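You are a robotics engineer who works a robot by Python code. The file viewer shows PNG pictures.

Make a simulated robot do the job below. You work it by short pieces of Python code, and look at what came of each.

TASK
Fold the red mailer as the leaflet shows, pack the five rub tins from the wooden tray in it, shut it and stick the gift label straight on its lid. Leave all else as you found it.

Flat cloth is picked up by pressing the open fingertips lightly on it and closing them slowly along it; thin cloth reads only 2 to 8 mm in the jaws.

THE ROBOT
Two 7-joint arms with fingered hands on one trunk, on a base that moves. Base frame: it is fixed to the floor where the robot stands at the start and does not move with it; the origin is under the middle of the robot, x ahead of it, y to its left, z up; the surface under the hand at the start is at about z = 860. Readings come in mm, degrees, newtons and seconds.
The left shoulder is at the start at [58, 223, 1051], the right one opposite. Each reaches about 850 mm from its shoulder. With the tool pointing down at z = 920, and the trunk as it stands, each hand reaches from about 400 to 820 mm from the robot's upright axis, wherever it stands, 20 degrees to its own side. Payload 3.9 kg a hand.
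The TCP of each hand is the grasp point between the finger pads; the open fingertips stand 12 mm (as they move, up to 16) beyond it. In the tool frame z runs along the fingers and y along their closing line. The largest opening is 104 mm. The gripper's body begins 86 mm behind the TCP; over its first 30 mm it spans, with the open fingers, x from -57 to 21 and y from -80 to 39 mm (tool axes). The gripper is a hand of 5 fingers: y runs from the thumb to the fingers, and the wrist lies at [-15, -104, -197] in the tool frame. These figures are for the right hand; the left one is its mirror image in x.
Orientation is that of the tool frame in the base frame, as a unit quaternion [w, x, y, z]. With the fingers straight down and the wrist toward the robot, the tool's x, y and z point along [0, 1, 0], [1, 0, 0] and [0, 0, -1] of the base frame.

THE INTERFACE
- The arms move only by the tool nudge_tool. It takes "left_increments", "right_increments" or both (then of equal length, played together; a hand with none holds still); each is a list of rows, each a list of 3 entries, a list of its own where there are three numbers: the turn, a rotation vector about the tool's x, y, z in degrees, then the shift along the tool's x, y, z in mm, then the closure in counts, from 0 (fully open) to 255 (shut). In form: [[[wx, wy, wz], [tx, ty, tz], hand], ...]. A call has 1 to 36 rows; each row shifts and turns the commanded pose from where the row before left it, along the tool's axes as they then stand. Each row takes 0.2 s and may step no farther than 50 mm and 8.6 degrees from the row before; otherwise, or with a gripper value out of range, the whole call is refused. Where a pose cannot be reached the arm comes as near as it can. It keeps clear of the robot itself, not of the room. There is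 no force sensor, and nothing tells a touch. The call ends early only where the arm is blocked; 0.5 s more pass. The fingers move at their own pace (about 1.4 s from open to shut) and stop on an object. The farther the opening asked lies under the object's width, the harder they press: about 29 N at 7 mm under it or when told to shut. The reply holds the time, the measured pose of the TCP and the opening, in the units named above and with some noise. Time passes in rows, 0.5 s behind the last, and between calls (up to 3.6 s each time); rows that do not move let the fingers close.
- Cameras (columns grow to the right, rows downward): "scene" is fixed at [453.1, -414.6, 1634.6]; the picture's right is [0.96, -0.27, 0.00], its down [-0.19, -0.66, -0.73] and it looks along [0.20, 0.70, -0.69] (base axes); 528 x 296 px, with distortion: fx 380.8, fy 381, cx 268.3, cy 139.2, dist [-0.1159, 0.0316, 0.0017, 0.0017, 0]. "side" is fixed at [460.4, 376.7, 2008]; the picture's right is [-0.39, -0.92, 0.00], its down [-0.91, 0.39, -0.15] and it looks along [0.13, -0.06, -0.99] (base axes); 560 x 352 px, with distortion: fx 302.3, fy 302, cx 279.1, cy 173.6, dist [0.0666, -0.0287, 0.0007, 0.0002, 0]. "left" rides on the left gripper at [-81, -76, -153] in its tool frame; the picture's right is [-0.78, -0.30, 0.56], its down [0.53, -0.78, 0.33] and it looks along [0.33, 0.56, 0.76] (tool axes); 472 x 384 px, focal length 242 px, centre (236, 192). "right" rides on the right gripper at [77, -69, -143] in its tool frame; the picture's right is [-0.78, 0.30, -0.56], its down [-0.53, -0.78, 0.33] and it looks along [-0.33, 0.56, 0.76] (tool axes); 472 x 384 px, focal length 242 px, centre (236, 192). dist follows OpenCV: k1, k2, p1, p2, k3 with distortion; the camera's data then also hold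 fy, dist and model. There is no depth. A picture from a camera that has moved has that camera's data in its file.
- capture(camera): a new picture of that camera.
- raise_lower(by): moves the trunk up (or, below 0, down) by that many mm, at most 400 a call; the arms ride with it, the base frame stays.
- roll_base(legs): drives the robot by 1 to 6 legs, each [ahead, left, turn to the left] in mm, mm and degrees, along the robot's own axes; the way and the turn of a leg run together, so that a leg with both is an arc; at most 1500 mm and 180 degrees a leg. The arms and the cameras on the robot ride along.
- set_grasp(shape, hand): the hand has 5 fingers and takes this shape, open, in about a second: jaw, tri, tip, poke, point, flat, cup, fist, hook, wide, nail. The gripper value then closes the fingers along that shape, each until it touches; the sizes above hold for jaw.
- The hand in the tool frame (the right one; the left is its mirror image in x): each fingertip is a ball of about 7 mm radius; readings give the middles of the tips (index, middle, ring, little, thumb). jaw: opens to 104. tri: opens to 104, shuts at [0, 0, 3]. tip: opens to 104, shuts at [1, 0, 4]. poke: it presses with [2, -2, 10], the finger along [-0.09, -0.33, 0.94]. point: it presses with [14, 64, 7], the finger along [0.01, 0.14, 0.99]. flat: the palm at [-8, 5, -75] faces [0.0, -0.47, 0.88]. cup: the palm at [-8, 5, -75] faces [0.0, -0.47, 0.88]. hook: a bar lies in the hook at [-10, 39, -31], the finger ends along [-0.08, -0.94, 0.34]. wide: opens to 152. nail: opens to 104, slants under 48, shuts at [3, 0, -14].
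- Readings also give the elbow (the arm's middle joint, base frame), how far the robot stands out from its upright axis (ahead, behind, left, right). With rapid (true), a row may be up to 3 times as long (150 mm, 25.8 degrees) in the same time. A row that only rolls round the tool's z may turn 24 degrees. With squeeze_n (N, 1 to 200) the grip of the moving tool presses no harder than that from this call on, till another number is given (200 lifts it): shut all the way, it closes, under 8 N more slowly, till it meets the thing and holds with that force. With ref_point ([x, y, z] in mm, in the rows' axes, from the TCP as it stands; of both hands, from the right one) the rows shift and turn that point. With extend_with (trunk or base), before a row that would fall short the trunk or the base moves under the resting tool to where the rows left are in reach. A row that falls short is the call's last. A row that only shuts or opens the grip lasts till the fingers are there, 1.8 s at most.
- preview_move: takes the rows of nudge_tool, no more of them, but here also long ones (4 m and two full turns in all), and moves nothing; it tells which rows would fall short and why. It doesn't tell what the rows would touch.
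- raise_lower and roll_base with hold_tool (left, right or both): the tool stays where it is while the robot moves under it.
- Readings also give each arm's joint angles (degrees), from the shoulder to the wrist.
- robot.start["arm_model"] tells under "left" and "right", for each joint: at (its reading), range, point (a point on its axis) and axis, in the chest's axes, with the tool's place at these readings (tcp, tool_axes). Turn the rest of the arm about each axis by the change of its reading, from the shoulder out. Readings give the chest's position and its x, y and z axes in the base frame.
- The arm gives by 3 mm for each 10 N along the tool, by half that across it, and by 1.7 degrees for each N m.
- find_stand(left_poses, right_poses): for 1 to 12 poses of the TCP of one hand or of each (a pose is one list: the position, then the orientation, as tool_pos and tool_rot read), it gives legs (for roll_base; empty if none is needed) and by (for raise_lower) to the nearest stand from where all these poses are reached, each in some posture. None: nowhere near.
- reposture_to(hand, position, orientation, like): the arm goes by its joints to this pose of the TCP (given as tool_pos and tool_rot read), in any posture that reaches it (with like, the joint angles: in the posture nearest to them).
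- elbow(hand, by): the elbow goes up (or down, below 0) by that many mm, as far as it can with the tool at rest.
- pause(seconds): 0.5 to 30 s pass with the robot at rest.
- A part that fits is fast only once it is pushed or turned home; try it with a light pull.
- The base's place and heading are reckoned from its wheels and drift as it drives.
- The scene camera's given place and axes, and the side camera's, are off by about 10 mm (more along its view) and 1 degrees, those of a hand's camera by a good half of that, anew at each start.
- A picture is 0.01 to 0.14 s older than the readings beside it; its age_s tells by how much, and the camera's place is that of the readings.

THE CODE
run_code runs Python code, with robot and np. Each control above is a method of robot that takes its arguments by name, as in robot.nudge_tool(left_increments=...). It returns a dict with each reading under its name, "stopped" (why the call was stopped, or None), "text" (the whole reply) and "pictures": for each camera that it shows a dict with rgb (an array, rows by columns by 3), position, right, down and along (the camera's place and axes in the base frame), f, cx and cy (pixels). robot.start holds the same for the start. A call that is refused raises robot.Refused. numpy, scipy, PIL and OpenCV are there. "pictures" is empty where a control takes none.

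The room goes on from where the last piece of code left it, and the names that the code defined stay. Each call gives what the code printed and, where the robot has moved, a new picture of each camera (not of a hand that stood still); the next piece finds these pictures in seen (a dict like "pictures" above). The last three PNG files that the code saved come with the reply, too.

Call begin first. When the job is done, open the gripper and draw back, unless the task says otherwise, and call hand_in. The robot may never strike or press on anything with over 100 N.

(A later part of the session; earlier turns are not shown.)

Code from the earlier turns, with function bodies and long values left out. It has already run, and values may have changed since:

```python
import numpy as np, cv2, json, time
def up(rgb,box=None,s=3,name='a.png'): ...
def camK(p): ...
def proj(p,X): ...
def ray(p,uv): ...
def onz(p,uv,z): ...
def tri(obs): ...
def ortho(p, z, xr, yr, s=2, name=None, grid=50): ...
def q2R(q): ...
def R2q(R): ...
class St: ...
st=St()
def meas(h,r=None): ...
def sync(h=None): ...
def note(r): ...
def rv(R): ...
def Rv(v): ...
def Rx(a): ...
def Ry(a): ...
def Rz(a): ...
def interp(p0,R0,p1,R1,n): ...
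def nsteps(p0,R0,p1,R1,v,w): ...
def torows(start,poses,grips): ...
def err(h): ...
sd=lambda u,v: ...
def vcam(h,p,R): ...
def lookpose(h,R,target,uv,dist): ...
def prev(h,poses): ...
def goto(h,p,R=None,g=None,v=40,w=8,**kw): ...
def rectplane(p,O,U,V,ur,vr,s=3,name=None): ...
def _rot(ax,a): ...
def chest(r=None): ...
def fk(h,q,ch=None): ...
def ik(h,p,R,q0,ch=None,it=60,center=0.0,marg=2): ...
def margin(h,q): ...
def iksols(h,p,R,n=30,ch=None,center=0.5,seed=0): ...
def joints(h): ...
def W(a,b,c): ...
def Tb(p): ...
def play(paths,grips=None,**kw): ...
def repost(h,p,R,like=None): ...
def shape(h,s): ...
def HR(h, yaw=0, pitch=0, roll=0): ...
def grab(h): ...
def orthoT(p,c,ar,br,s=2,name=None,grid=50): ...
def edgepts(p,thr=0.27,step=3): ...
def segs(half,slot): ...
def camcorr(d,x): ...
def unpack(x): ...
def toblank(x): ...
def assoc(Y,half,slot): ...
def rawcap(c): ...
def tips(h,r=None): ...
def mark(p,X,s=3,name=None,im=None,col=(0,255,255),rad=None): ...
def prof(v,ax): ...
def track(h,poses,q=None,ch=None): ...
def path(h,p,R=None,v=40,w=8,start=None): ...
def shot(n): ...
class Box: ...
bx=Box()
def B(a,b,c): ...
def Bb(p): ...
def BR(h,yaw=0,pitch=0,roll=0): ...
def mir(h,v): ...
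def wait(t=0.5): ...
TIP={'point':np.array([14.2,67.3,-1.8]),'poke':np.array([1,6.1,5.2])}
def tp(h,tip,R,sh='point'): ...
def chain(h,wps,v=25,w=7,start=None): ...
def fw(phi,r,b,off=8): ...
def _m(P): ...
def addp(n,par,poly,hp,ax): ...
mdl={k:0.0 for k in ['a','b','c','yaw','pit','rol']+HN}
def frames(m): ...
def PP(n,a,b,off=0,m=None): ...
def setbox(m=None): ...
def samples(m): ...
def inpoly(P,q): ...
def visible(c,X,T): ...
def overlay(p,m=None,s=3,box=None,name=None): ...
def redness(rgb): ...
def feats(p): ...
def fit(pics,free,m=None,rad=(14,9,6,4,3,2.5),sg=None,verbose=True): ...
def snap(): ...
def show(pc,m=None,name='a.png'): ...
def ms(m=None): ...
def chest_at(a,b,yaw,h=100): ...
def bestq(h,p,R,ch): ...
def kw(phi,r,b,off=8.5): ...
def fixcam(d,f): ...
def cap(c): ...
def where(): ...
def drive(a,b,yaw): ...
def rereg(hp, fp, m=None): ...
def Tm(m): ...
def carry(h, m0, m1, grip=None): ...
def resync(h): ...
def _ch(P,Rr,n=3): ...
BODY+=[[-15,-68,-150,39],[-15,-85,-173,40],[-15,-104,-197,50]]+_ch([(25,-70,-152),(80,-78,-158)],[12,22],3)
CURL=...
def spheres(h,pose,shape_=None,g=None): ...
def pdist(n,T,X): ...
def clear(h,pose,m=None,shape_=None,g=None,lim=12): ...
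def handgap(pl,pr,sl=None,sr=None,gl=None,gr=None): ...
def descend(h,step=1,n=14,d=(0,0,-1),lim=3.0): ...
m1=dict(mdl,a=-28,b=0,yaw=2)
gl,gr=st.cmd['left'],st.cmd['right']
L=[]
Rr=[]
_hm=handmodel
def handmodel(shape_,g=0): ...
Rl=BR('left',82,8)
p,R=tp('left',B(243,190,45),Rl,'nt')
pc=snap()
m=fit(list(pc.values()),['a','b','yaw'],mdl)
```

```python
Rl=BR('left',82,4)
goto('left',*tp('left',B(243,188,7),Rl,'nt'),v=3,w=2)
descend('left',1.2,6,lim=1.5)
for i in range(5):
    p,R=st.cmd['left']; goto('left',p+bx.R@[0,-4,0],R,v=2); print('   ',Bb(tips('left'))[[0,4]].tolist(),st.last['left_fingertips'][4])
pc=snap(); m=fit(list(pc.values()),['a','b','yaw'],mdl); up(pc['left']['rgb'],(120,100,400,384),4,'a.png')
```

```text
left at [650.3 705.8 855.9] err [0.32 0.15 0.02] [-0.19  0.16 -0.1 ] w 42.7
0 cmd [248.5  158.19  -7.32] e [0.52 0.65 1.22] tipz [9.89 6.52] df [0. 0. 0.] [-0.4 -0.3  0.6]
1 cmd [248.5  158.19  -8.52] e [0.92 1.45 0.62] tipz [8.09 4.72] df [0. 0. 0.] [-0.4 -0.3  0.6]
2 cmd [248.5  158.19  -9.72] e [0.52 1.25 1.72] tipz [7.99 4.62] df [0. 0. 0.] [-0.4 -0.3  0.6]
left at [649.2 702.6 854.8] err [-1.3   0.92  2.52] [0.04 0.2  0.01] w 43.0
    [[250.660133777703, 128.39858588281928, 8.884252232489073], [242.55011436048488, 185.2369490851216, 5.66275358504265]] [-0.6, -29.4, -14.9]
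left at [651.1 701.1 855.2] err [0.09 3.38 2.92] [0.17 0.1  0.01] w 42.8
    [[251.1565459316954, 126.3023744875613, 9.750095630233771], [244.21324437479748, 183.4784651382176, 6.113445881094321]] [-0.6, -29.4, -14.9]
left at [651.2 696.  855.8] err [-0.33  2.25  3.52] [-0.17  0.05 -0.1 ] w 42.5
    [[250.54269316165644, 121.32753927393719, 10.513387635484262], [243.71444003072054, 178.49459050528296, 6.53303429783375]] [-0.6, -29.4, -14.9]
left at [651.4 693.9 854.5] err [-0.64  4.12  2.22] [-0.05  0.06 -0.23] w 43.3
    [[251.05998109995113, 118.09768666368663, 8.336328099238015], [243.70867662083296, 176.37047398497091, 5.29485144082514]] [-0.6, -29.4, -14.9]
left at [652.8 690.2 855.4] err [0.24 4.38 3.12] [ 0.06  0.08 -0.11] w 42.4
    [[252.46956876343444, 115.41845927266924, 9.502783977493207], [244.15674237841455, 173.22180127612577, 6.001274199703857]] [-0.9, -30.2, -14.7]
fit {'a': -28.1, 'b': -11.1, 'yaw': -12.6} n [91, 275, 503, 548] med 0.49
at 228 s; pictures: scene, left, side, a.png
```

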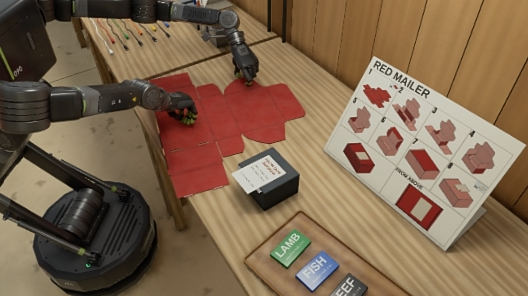

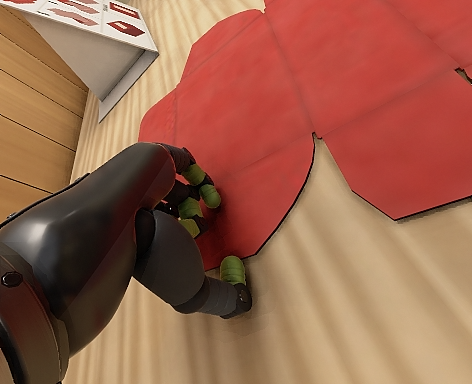

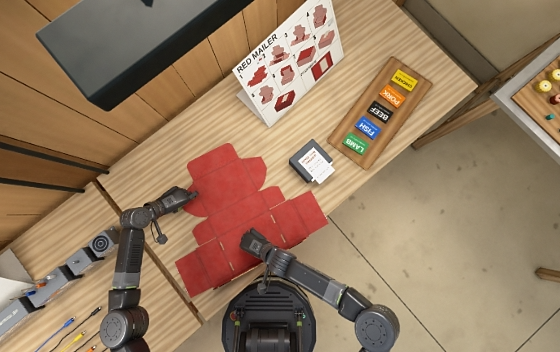

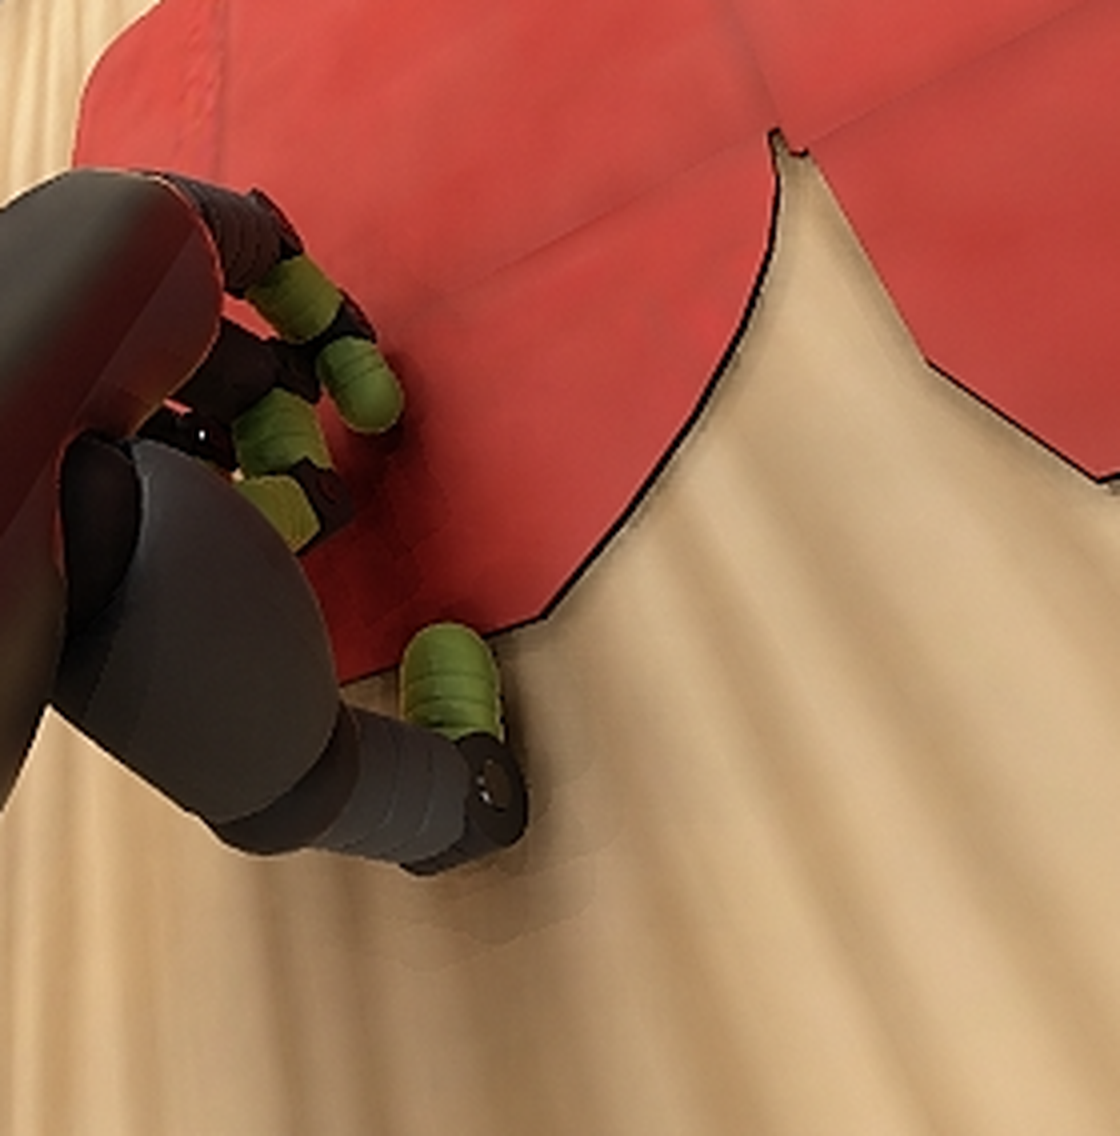

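```python
mdl.update(m); setbox()
p,R=st.cmd['left']; goto('left',p+bx.R@[0,12,6],R,v=6); goto('left',*tp('left',B(230,225,50),BR('left',80,25),'nt'),v=15)
p,R=st.cmd['right']; goto('right',p+[0,0,115],R,v=25)
R=BR('right',5)
goto('right',B(-74,-20,125),R,g=140); 
goto('right',B(-74,-20,57),R,v=15)
goto('right',B(-74,-20,57),R,g=255,squeeze_n=25); wait(0.5)
pc=snap(); m=fit(list(pc.values()),['a','b','yaw','F'],mdl); mdl.update(m); setbox()
flat_grip=st.cmd['right']; mflat=dict(mdl)
p,R=flat_grip
goto('right',p+[0,0,85]+bx.R@[6,0,0],bx.R@Ry(-8)@bx.R.T@R,v=7,w=2)
pc=snap(); m=fit(list(pc.values()),['a','b','c','yaw','pit','rol','F','K','L'],dict(mdl,a=mdl['a']+12,c=69,pit=10.5,F=80)); show(pc,m)
print(Bb(PP('Wl',240,170,m=m)))
```

```text
left at [649.9 697.9 857.5] err [-1.61  0.13 -0.78] [-0.07  0.18 -0.23] w 42.4
left at [639.9 729.  909.8] err [-0.85  0.33 -0.81] [-0.06  0.1  -0.22] w 42.6
right at [414.9 522.7 983. ] err [ 0.18 -0.24 -1.5 ] [0.09 0.11 0.03] w 0.1
right at [350.5 488.9 985.6] err [ 0.9  -0.57 -1.4 ] [-0.01  0.16 -0.05] w 46.8
right at [350.9 489.4 917.7] err [ 1.3  -0.07 -1.3 ] [-0.01  0.16  0.04] w 46.8
right at [351.1 489.4 917.9] err [ 1.5  -0.07 -1.1 ] [-0.01  0.16  0.04] w 2.0
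fit {'a': -26.6, 'b': -12.6, 'yaw': -12.6, 'F': 91.2} n [236, 351, 504, 574] med 0.49
right at [ 357.   488.7 1003.3] err [ 1.42 -1.29 -0.7 ] [-0.09 -0.04  0.13] w 0.0
fit {'a': -22.0, 'b': -21.2, 'c': 68.8, 'yaw': -16.3, 'pit': 10.7, 'rol': -1.3, 'F': 81.9, 'K': 0.1, 'L': 0.8} n [208, 363, 494, 573] med 0.4
[252.41 146.7   22.01]
at 241 s; pictures: scene, right, left, side, a.png
```

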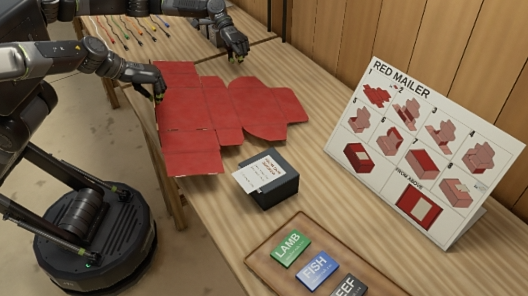

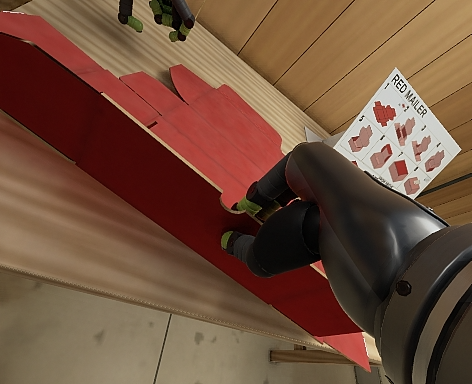

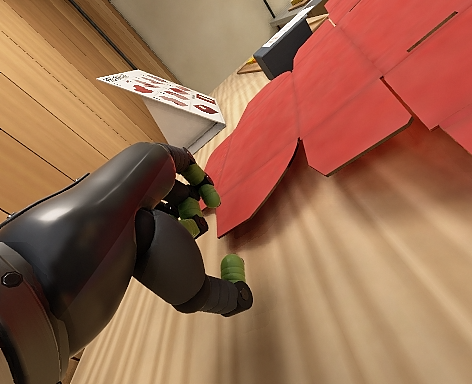

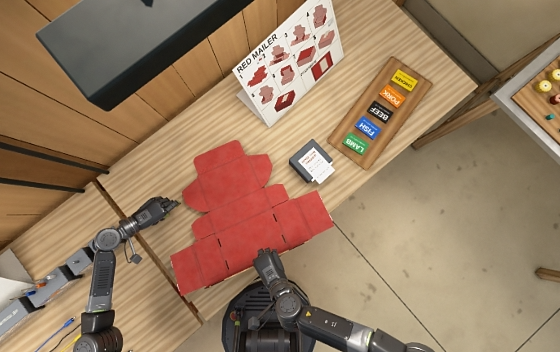

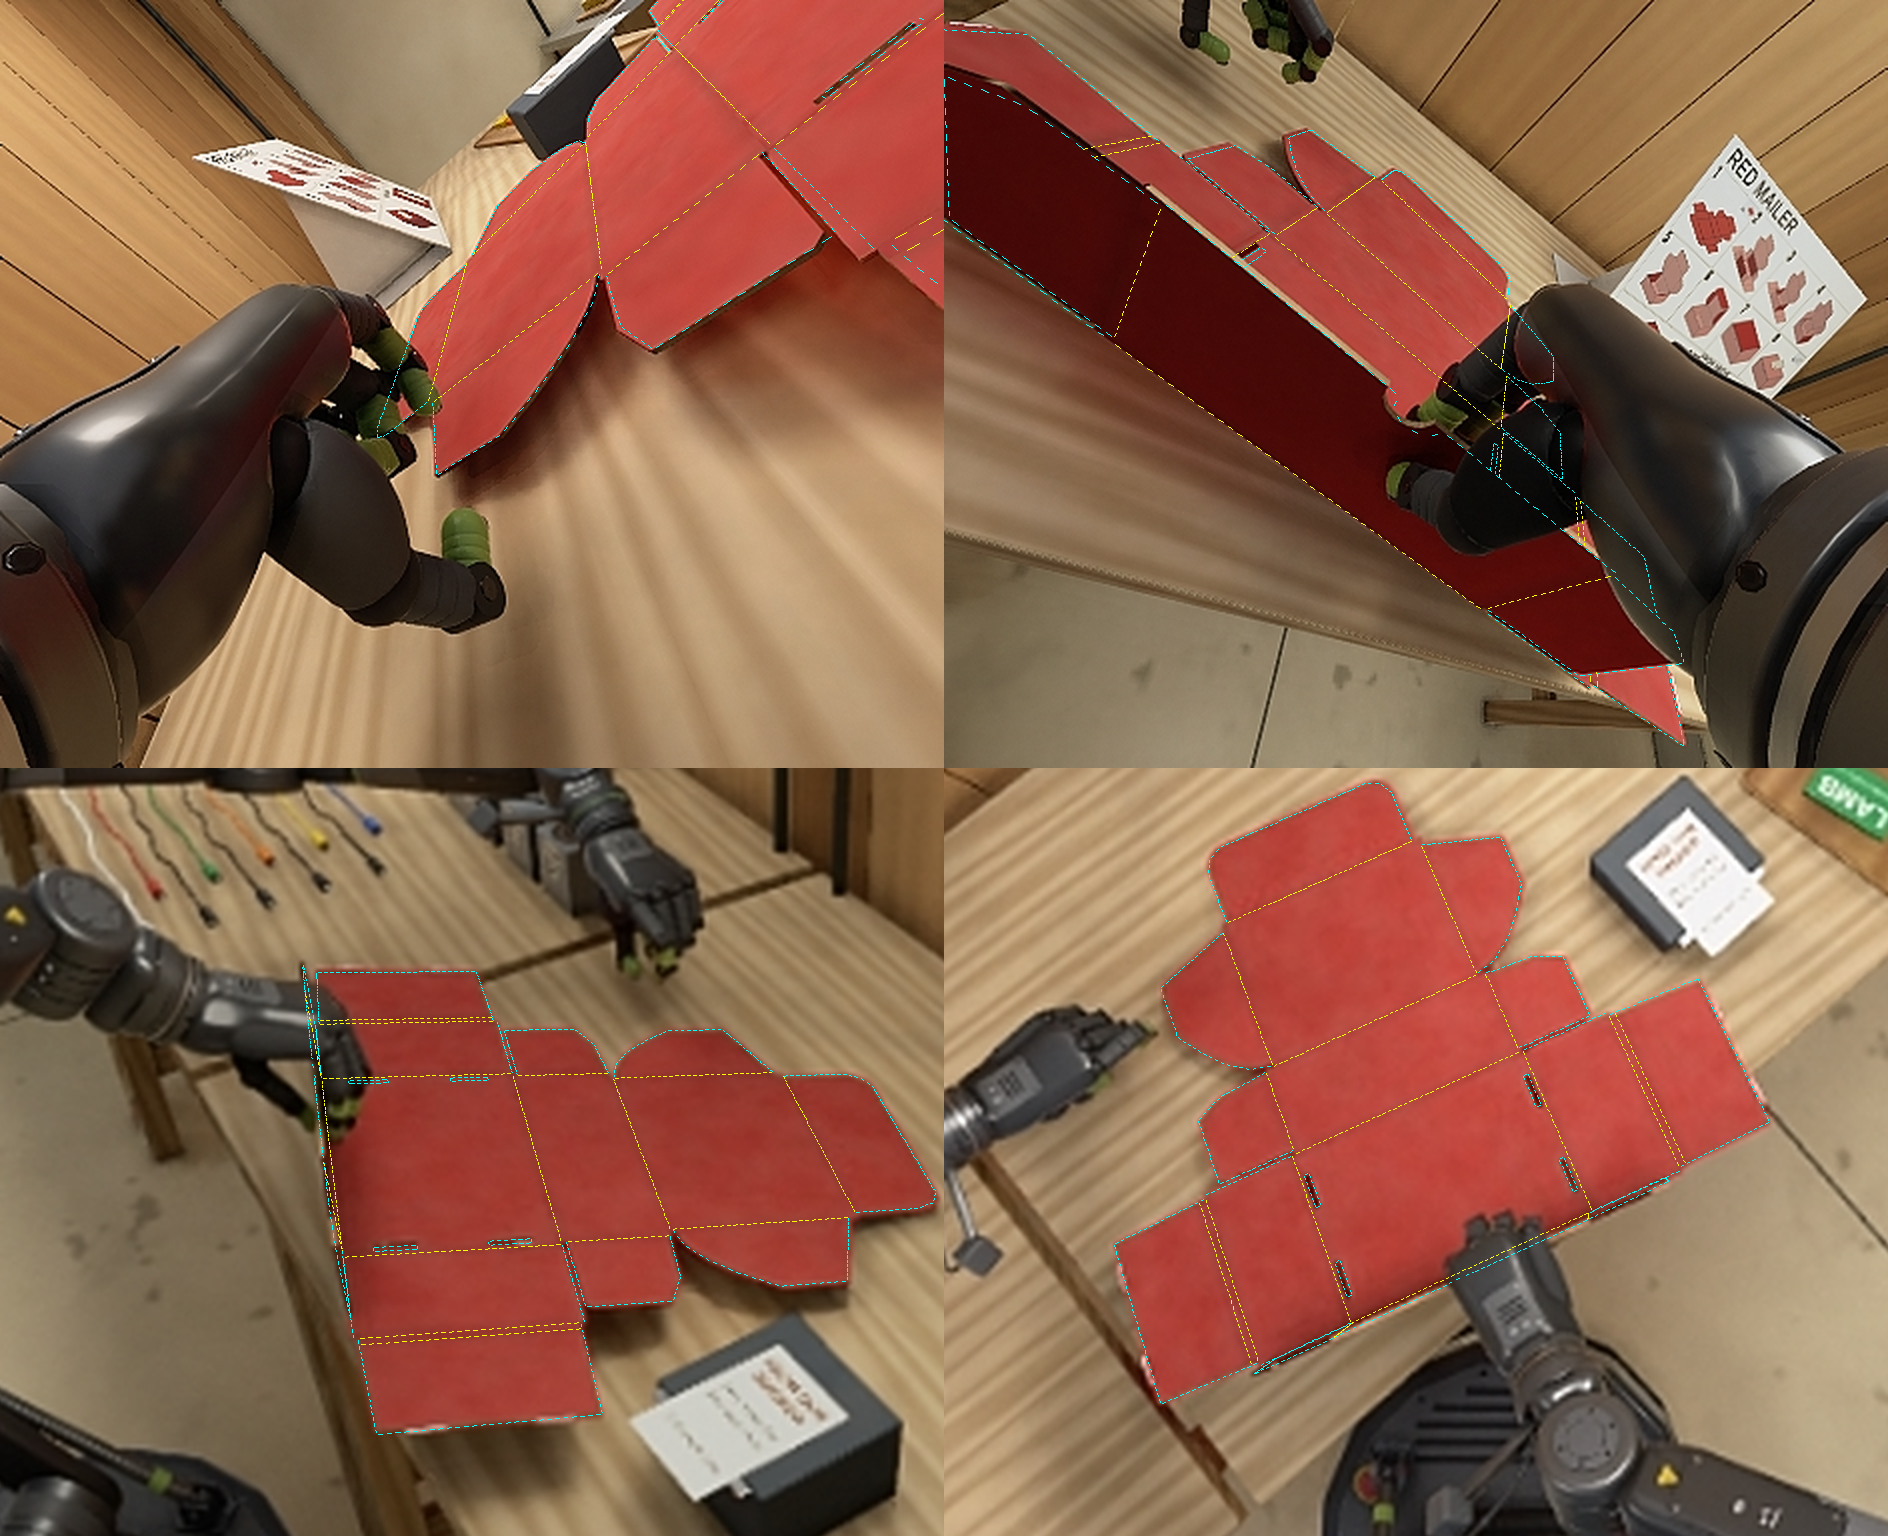

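```python
mdl.update(m)
p,R=st.cmd['right']; goto('right',p+[0,0,30]+bx.R@[6,0,0],R,v=6)
pc=snap(); m=fit(list(pc.values()),['a','b','c','yaw','pit','rol','F','K','L'],dict(mdl,c=94,pit=14.3,a=mdl['a']+5)); mdl.update(m); setbox()
Rl=BR('left',78,24)
e=PP('Wl',235,170); print(Bb(e))
wps=[tp('left',e+bx.R@v,Rl,'nt') for v in ([0,75,10],[0,70,-12.5],[0,10,-12.5],[0,-13,-12.5])]
for w in chain('left',wps,v=10): print(clear('left',w,lim=7),end=';')
print(track('left',chain('left',wps)))
```

```text
right at [ 362.6  489.9 1034.1] err [ 1.05 -0.62  0.1 ] [-0.09 -0.04  0.13] w 0.0
fit {'a': -17.7, 'b': -20.6, 'c': 93.2, 'yaw': -16.6, 'pit': 14.5, 'rol': -1.6, 'F': 79.0, 'K': 0.4, 'L': 0.6} n [174, 360, 488, 572] med 0.28
[226.78 169.99  31.58]
{};{};{};{};{};{};{'Wl': (6.7, 19)};{'Wl': (4.3, 19)};{'Wl': (4.1, 19)};{'Wl': (3.8, 19)};{'Wl': (3.5, 19)};{'Wl': (3.2, 19)};{'Wl': (3.0, 19)};{'Wl': (2.8, 19)};{'L': (3.9, 19), 'Wl': (-0.0, 4)};(np.float64(0.05480467971989406), 21.236660495325427, array([ 67.79,  20.72, -20.43,  23.24,  86.82, -67.26, -80.06]))
at 242 s; pictures: scene, right, side
```

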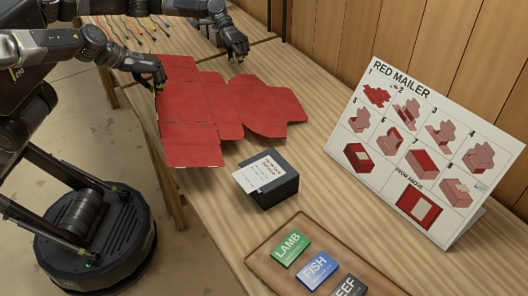

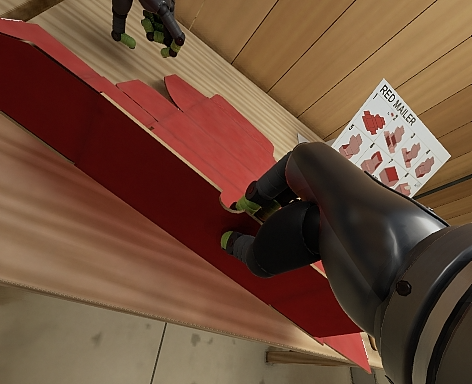

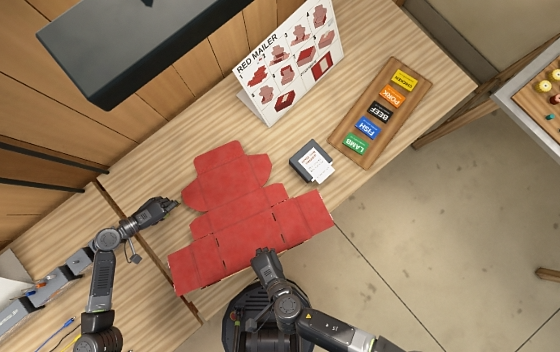

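```python
Rl=BR('left',72,24)
wps=[tp('left',e+bx.R@v,Rl,'nt') for v in ([0,75,10],[0,70,-13],[0,10,-13],[0,-12,-13],[0,-12,-6])]
play({'left':chain('left',wps,v=8,w=3)}); print(err('left'))
p,R=flat_grip
goto('right',p+[0,0,3]+bx.R@[4,0,0],R,v=7,w=2)
pc=snap(); m=fit(list(pc.values()),['a','b','c','yaw','pit','rol','F','K','L','Wl'],dict(mdl,a=-22,b=-20,c=10,pit=-5,rol=1,F=93,K=0,L=0,Wl=3)); show(pc,m)
print(clear('left',meas('left'),m)); R_,t_=frames(m)['Wl']; print((tips('left')[4]-t_)@R_)
```

```text
(array([-0.75,  0.18, -1.91]), array([-0.24, -0.01, -0.06]))
right at [355.9 489.3 921.9] err [ 2.3  -0.24 -0.1 ] [-0.4  -0.12 -0.21] w 0.0
fit {'a': -22.1, 'b': -19.5, 'c': 7.8, 'yaw': -17.8, 'pit': -3.8, 'rol': 1.9, 'F': 94.1, 'K': 1.7, 'L': -1.8, 'Wl': 8.0} n [143, 333, 497, 550] med 0.51
{'Wl': (5.9, 26), 'table': (11.1, 6)}
[228.44 160.98 -16.42]
at 250 s; pictures: scene, right, left, side, a.png
```

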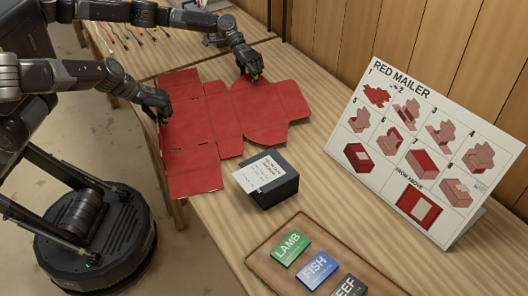

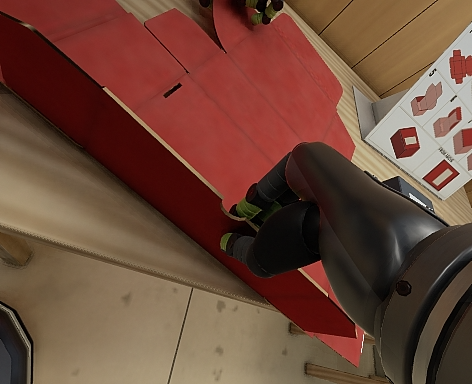

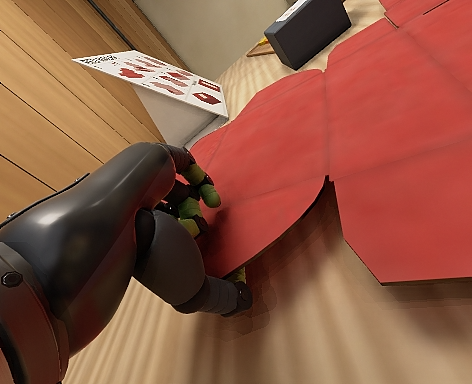

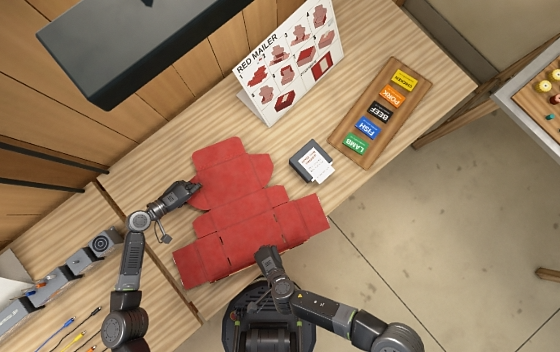

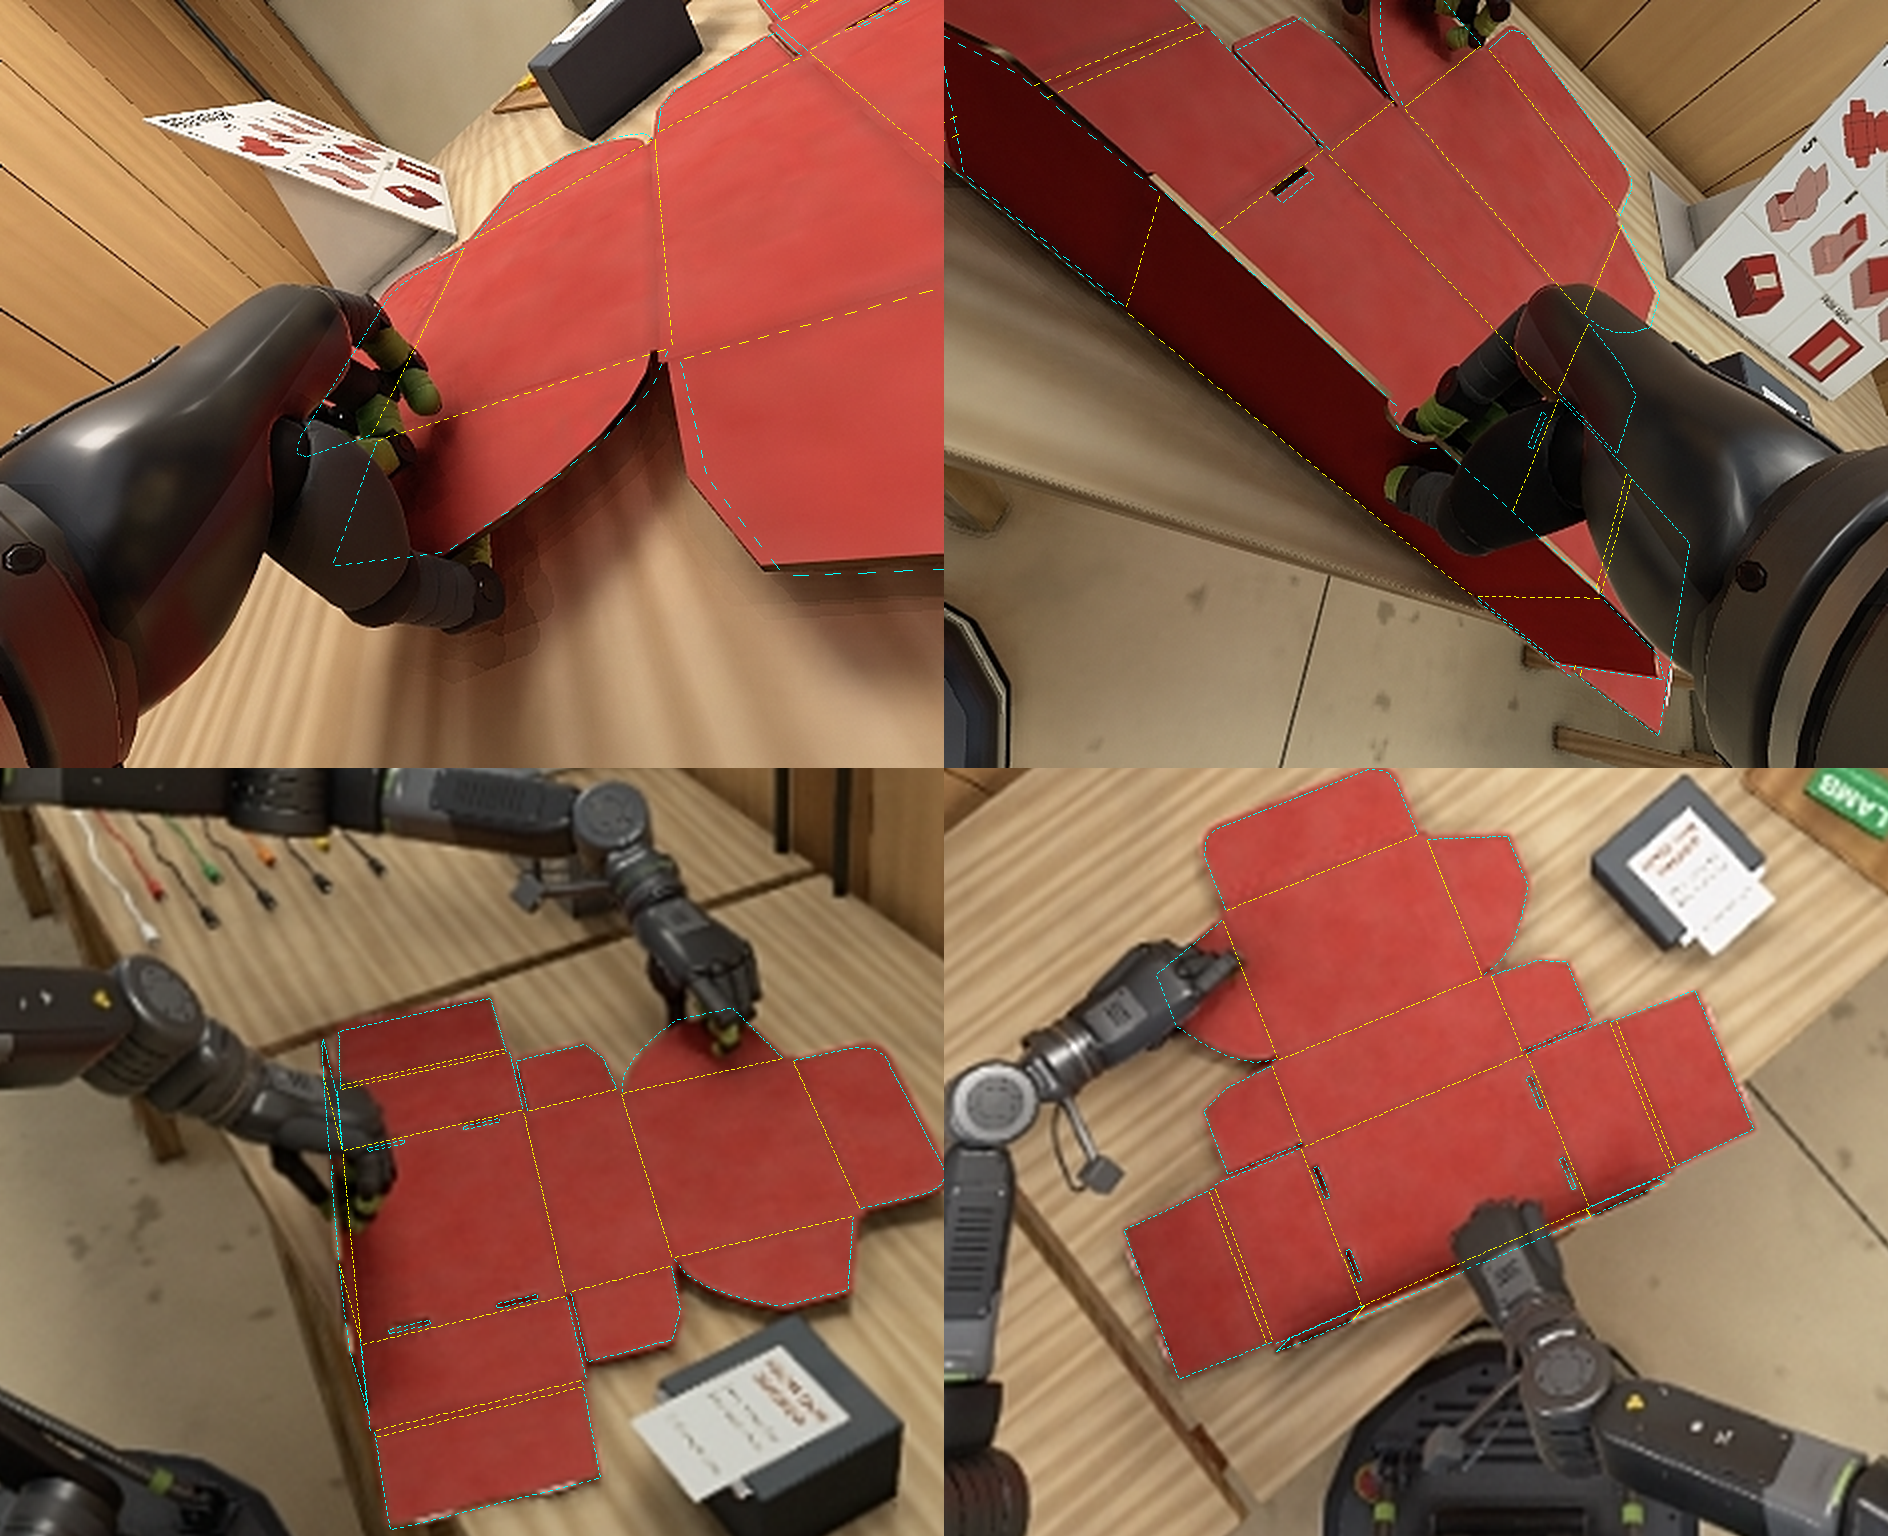

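```python
mdl.update(m)
m1=dict(mdl,a=-28,b=0,yaw=0)
gl,gr=st.cmd['left'],st.cmd['right']; L=[];Rr=[]
for k in range(1,25):
    mk={q:mdl[q]+(m1[q]-mdl[q])*k/24 for q in mdl}; L.append(carry('left',mdl,mk,gl)); Rr.append(carry('right',mdl,mk,gr))
print(clear('left',L[-1],m1,lim=20),track('left',L)[:2],track('right',Rr)[:2])
play({'left':L,'right':Rr})
goto('right',st.cmd['right'][0]+[0,0,-4],None,v=2)
pc=snap(); m=fit(list(pc.values()),['a','b','c','yaw','pit','rol','F','K','L','Wl'],m1); show(pc,m)
print(clear('left',meas('left'),m)); R_,t_=frames(m)['Wl']; print((tips('left')[4]-t_)@R_)
```

```text
{'L': (15.1, 19), 'Wl': (5.9, 9), 'table': (13.6, 6)} (np.float64(0.04976972723235938), 38.737924984869395) (np.float64(0.028574150871150863), 33.323347631306305)
right at [353.3 483.7 918. ] err [ 1.37 -0.26  0.  ] [-0.04  0.16 -0.39] w 0.0
fit {'a': -29.6, 'b': -1.3, 'c': 4.8, 'yaw': 0.6, 'pit': -5.0, 'rol': 0.7, 'F': 95.6, 'K': 3.0, 'L': -2.2, 'Wl': 5.5} n [150, 346, 470, 557] med 0.5
{'Wl': (4.6, 9)}
[231.29 162.87 -12.58]
at 256 s; pictures: scene, right, left, side, a.png
```

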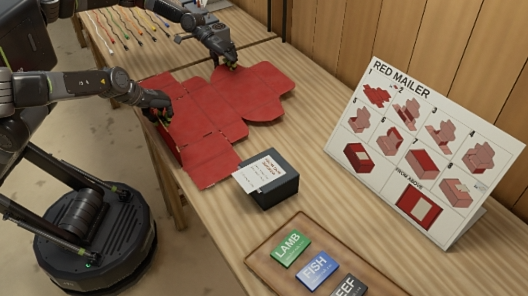

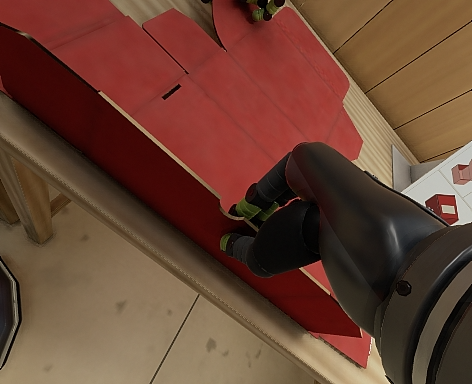

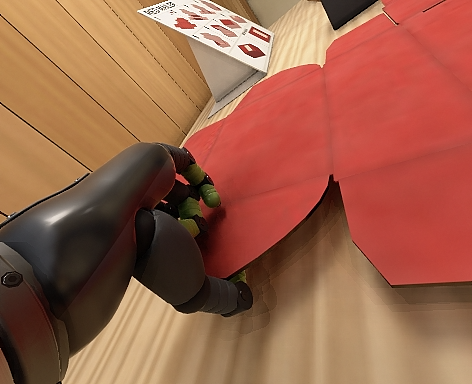

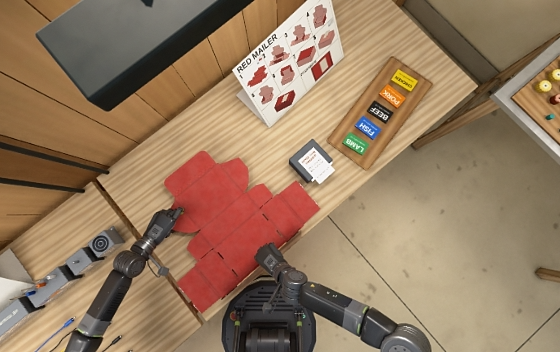

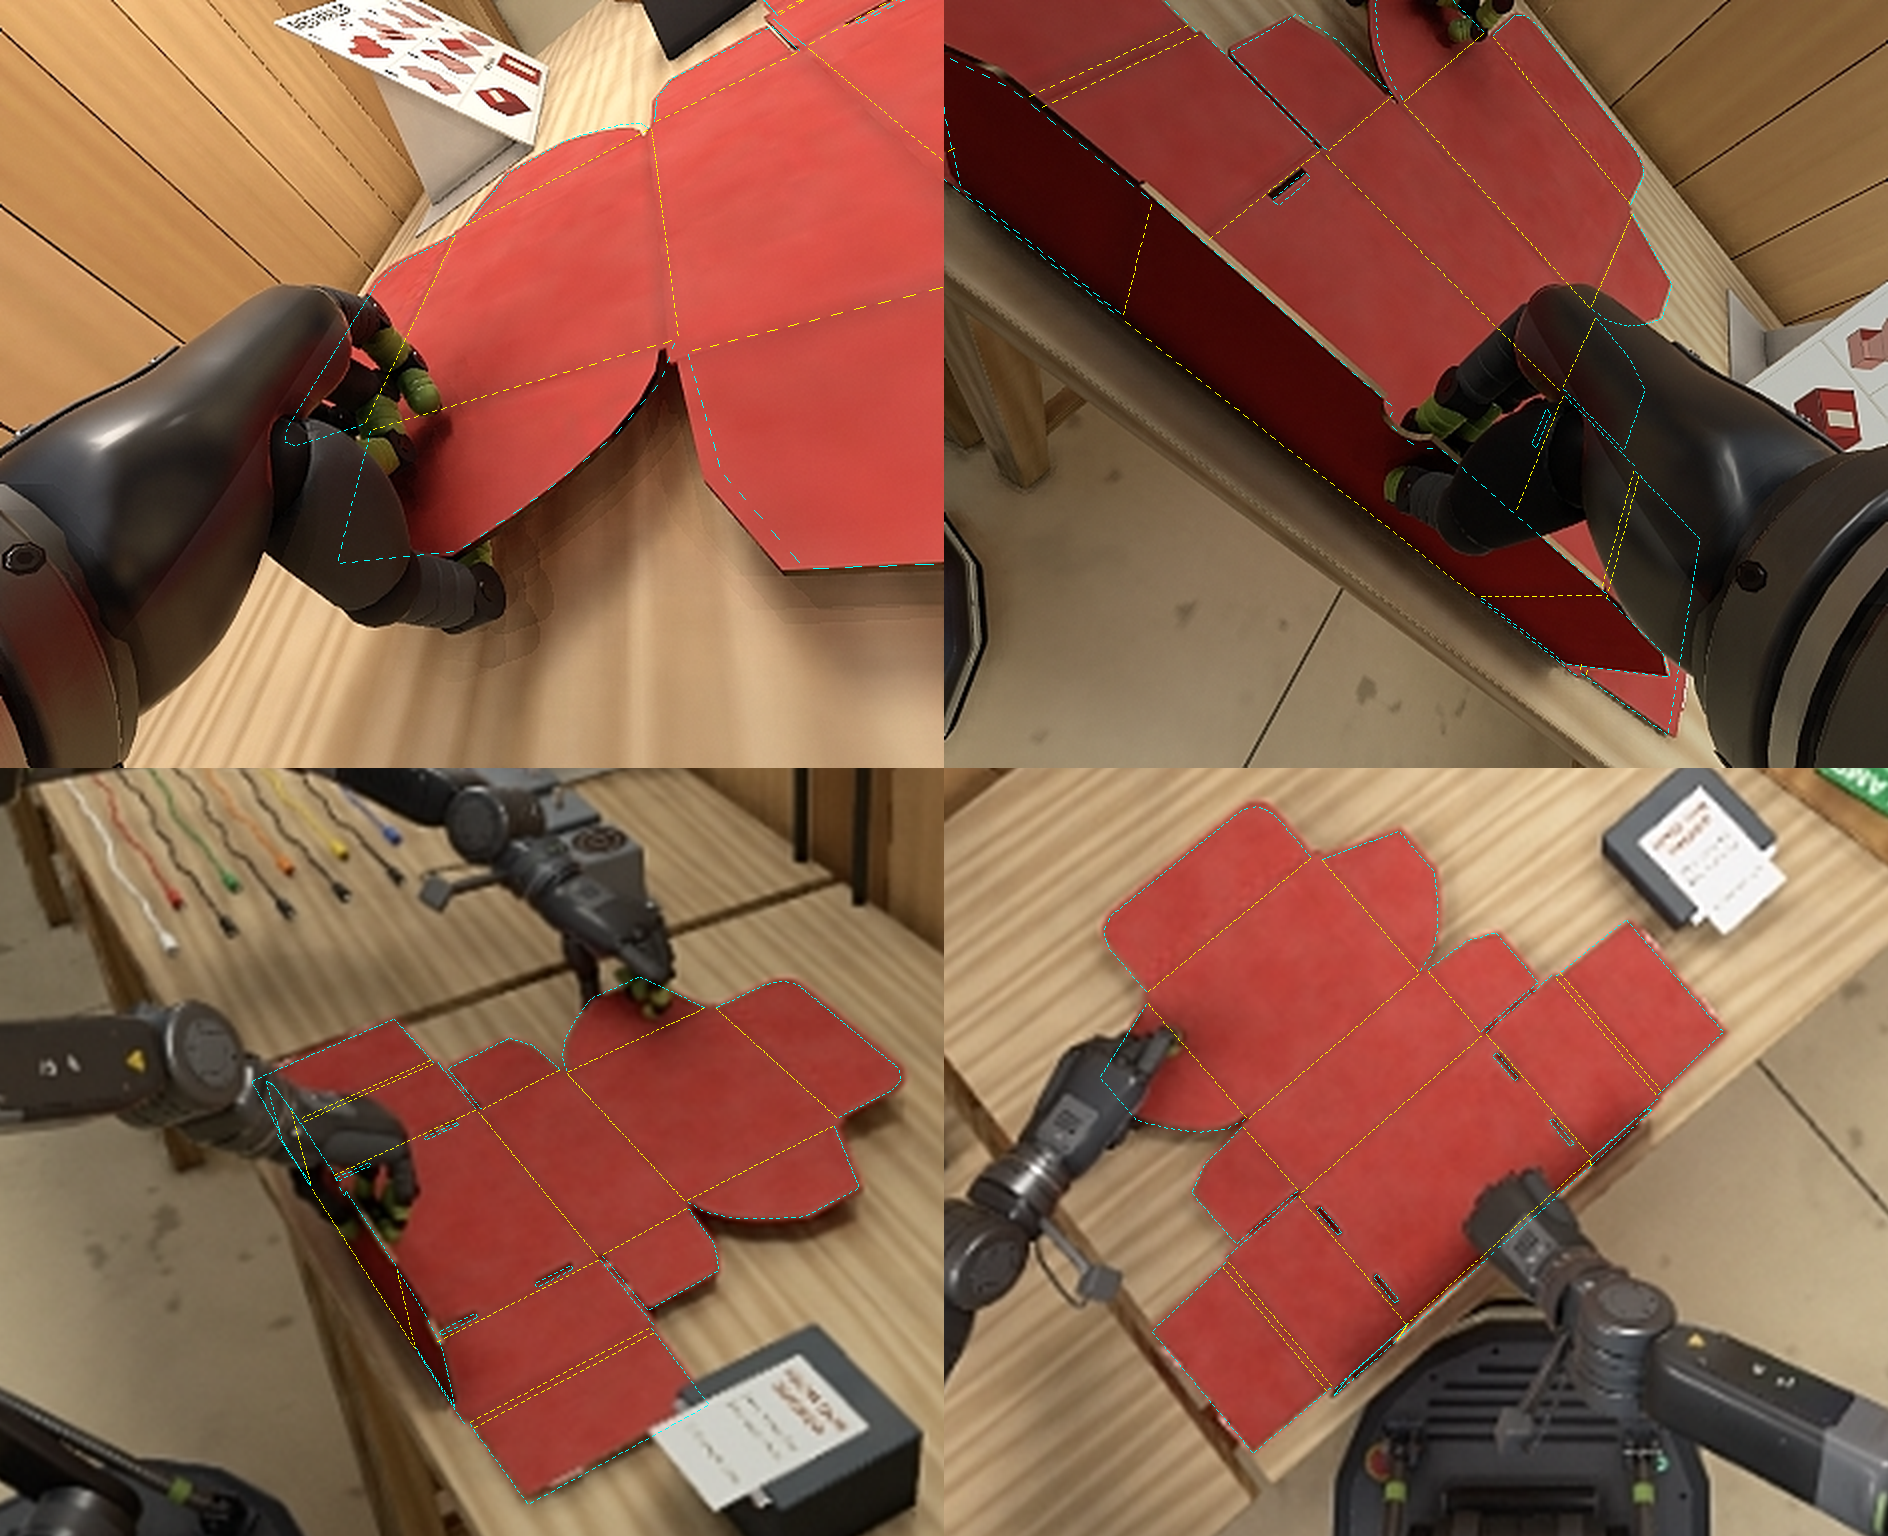

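```python
mdl.update(m); setbox()
p,R=st.cmd['right']
play({'right':[(p,R)]*6},{'right':[240,225,210,190,170,150]})
goto('right',p+[0,0,55],None,v=12)
goto('right',B(5,30,125),BR('right',8,5),g=255); wait(0.8)
pc=snap(); m=fit(list(pc.values()),['a','b','c','yaw','pit','rol','F','K','L','Wl'],mdl)
R_,t_=frames(m)['Wl']; loc=(tips('left')[4]-t_)@R_; print(loc)
if loc[1]<168 and m['pit']<-2:
    mdl.update(m); setbox()
    goto('right',B(5,30,25),None,v=20); goto('right',B(5,30,6),None,v=3)
    pc=snap(); m=fit(list(pc.values()),['a','b','yaw','F','K','L','Wl'],dict(mdl,pit=0,rol=0,c=-0.5,K=9,L=2,Wl=7))
    R_,t_=frames(m)['Wl']; print((tips('left')[4]-t_)@R_)
show(pc,m)
```

```text
right at [352.9 483.2 972.2] err [ 0.97 -0.76 -0.8 ] [-0.14  0.22 -0.29] w 41.2
right at [414.1 554.4 986.1] err [ 1.52 -0.43 -0.9 ] [-0.39  0.25  0.05] w 16.5
fit {'a': -28.7, 'b': -1.1, 'c': 7.3, 'yaw': 0.2, 'pit': -4.7, 'rol': 2.0, 'F': 93.9, 'K': 0.3, 'L': 0.5, 'Wl': 1.9} n [183, 288, 550, 540] med 0.5
[228.72 166.16 -10.08]
right at [415.4 557.1 887.2] err [1.87 1.7  0.2 ] [-0.24  0.28  0.16] w 0.0
right at [416.2 555.8 873.8] err [2.67 0.4  5.8 ] [ 0.03 -0.15  0.16] w 0.0
fit {'a': -28.3, 'b': -1.7, 'yaw': 0.2, 'F': 92.8, 'K': 8.1, 'L': 2.0, 'Wl': 10.8} n [195, 222, 476, 566] med 0.5
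[228.23 165.19  -9.6 ]
at 267 s; pictures: scene, right, side, a.png
```

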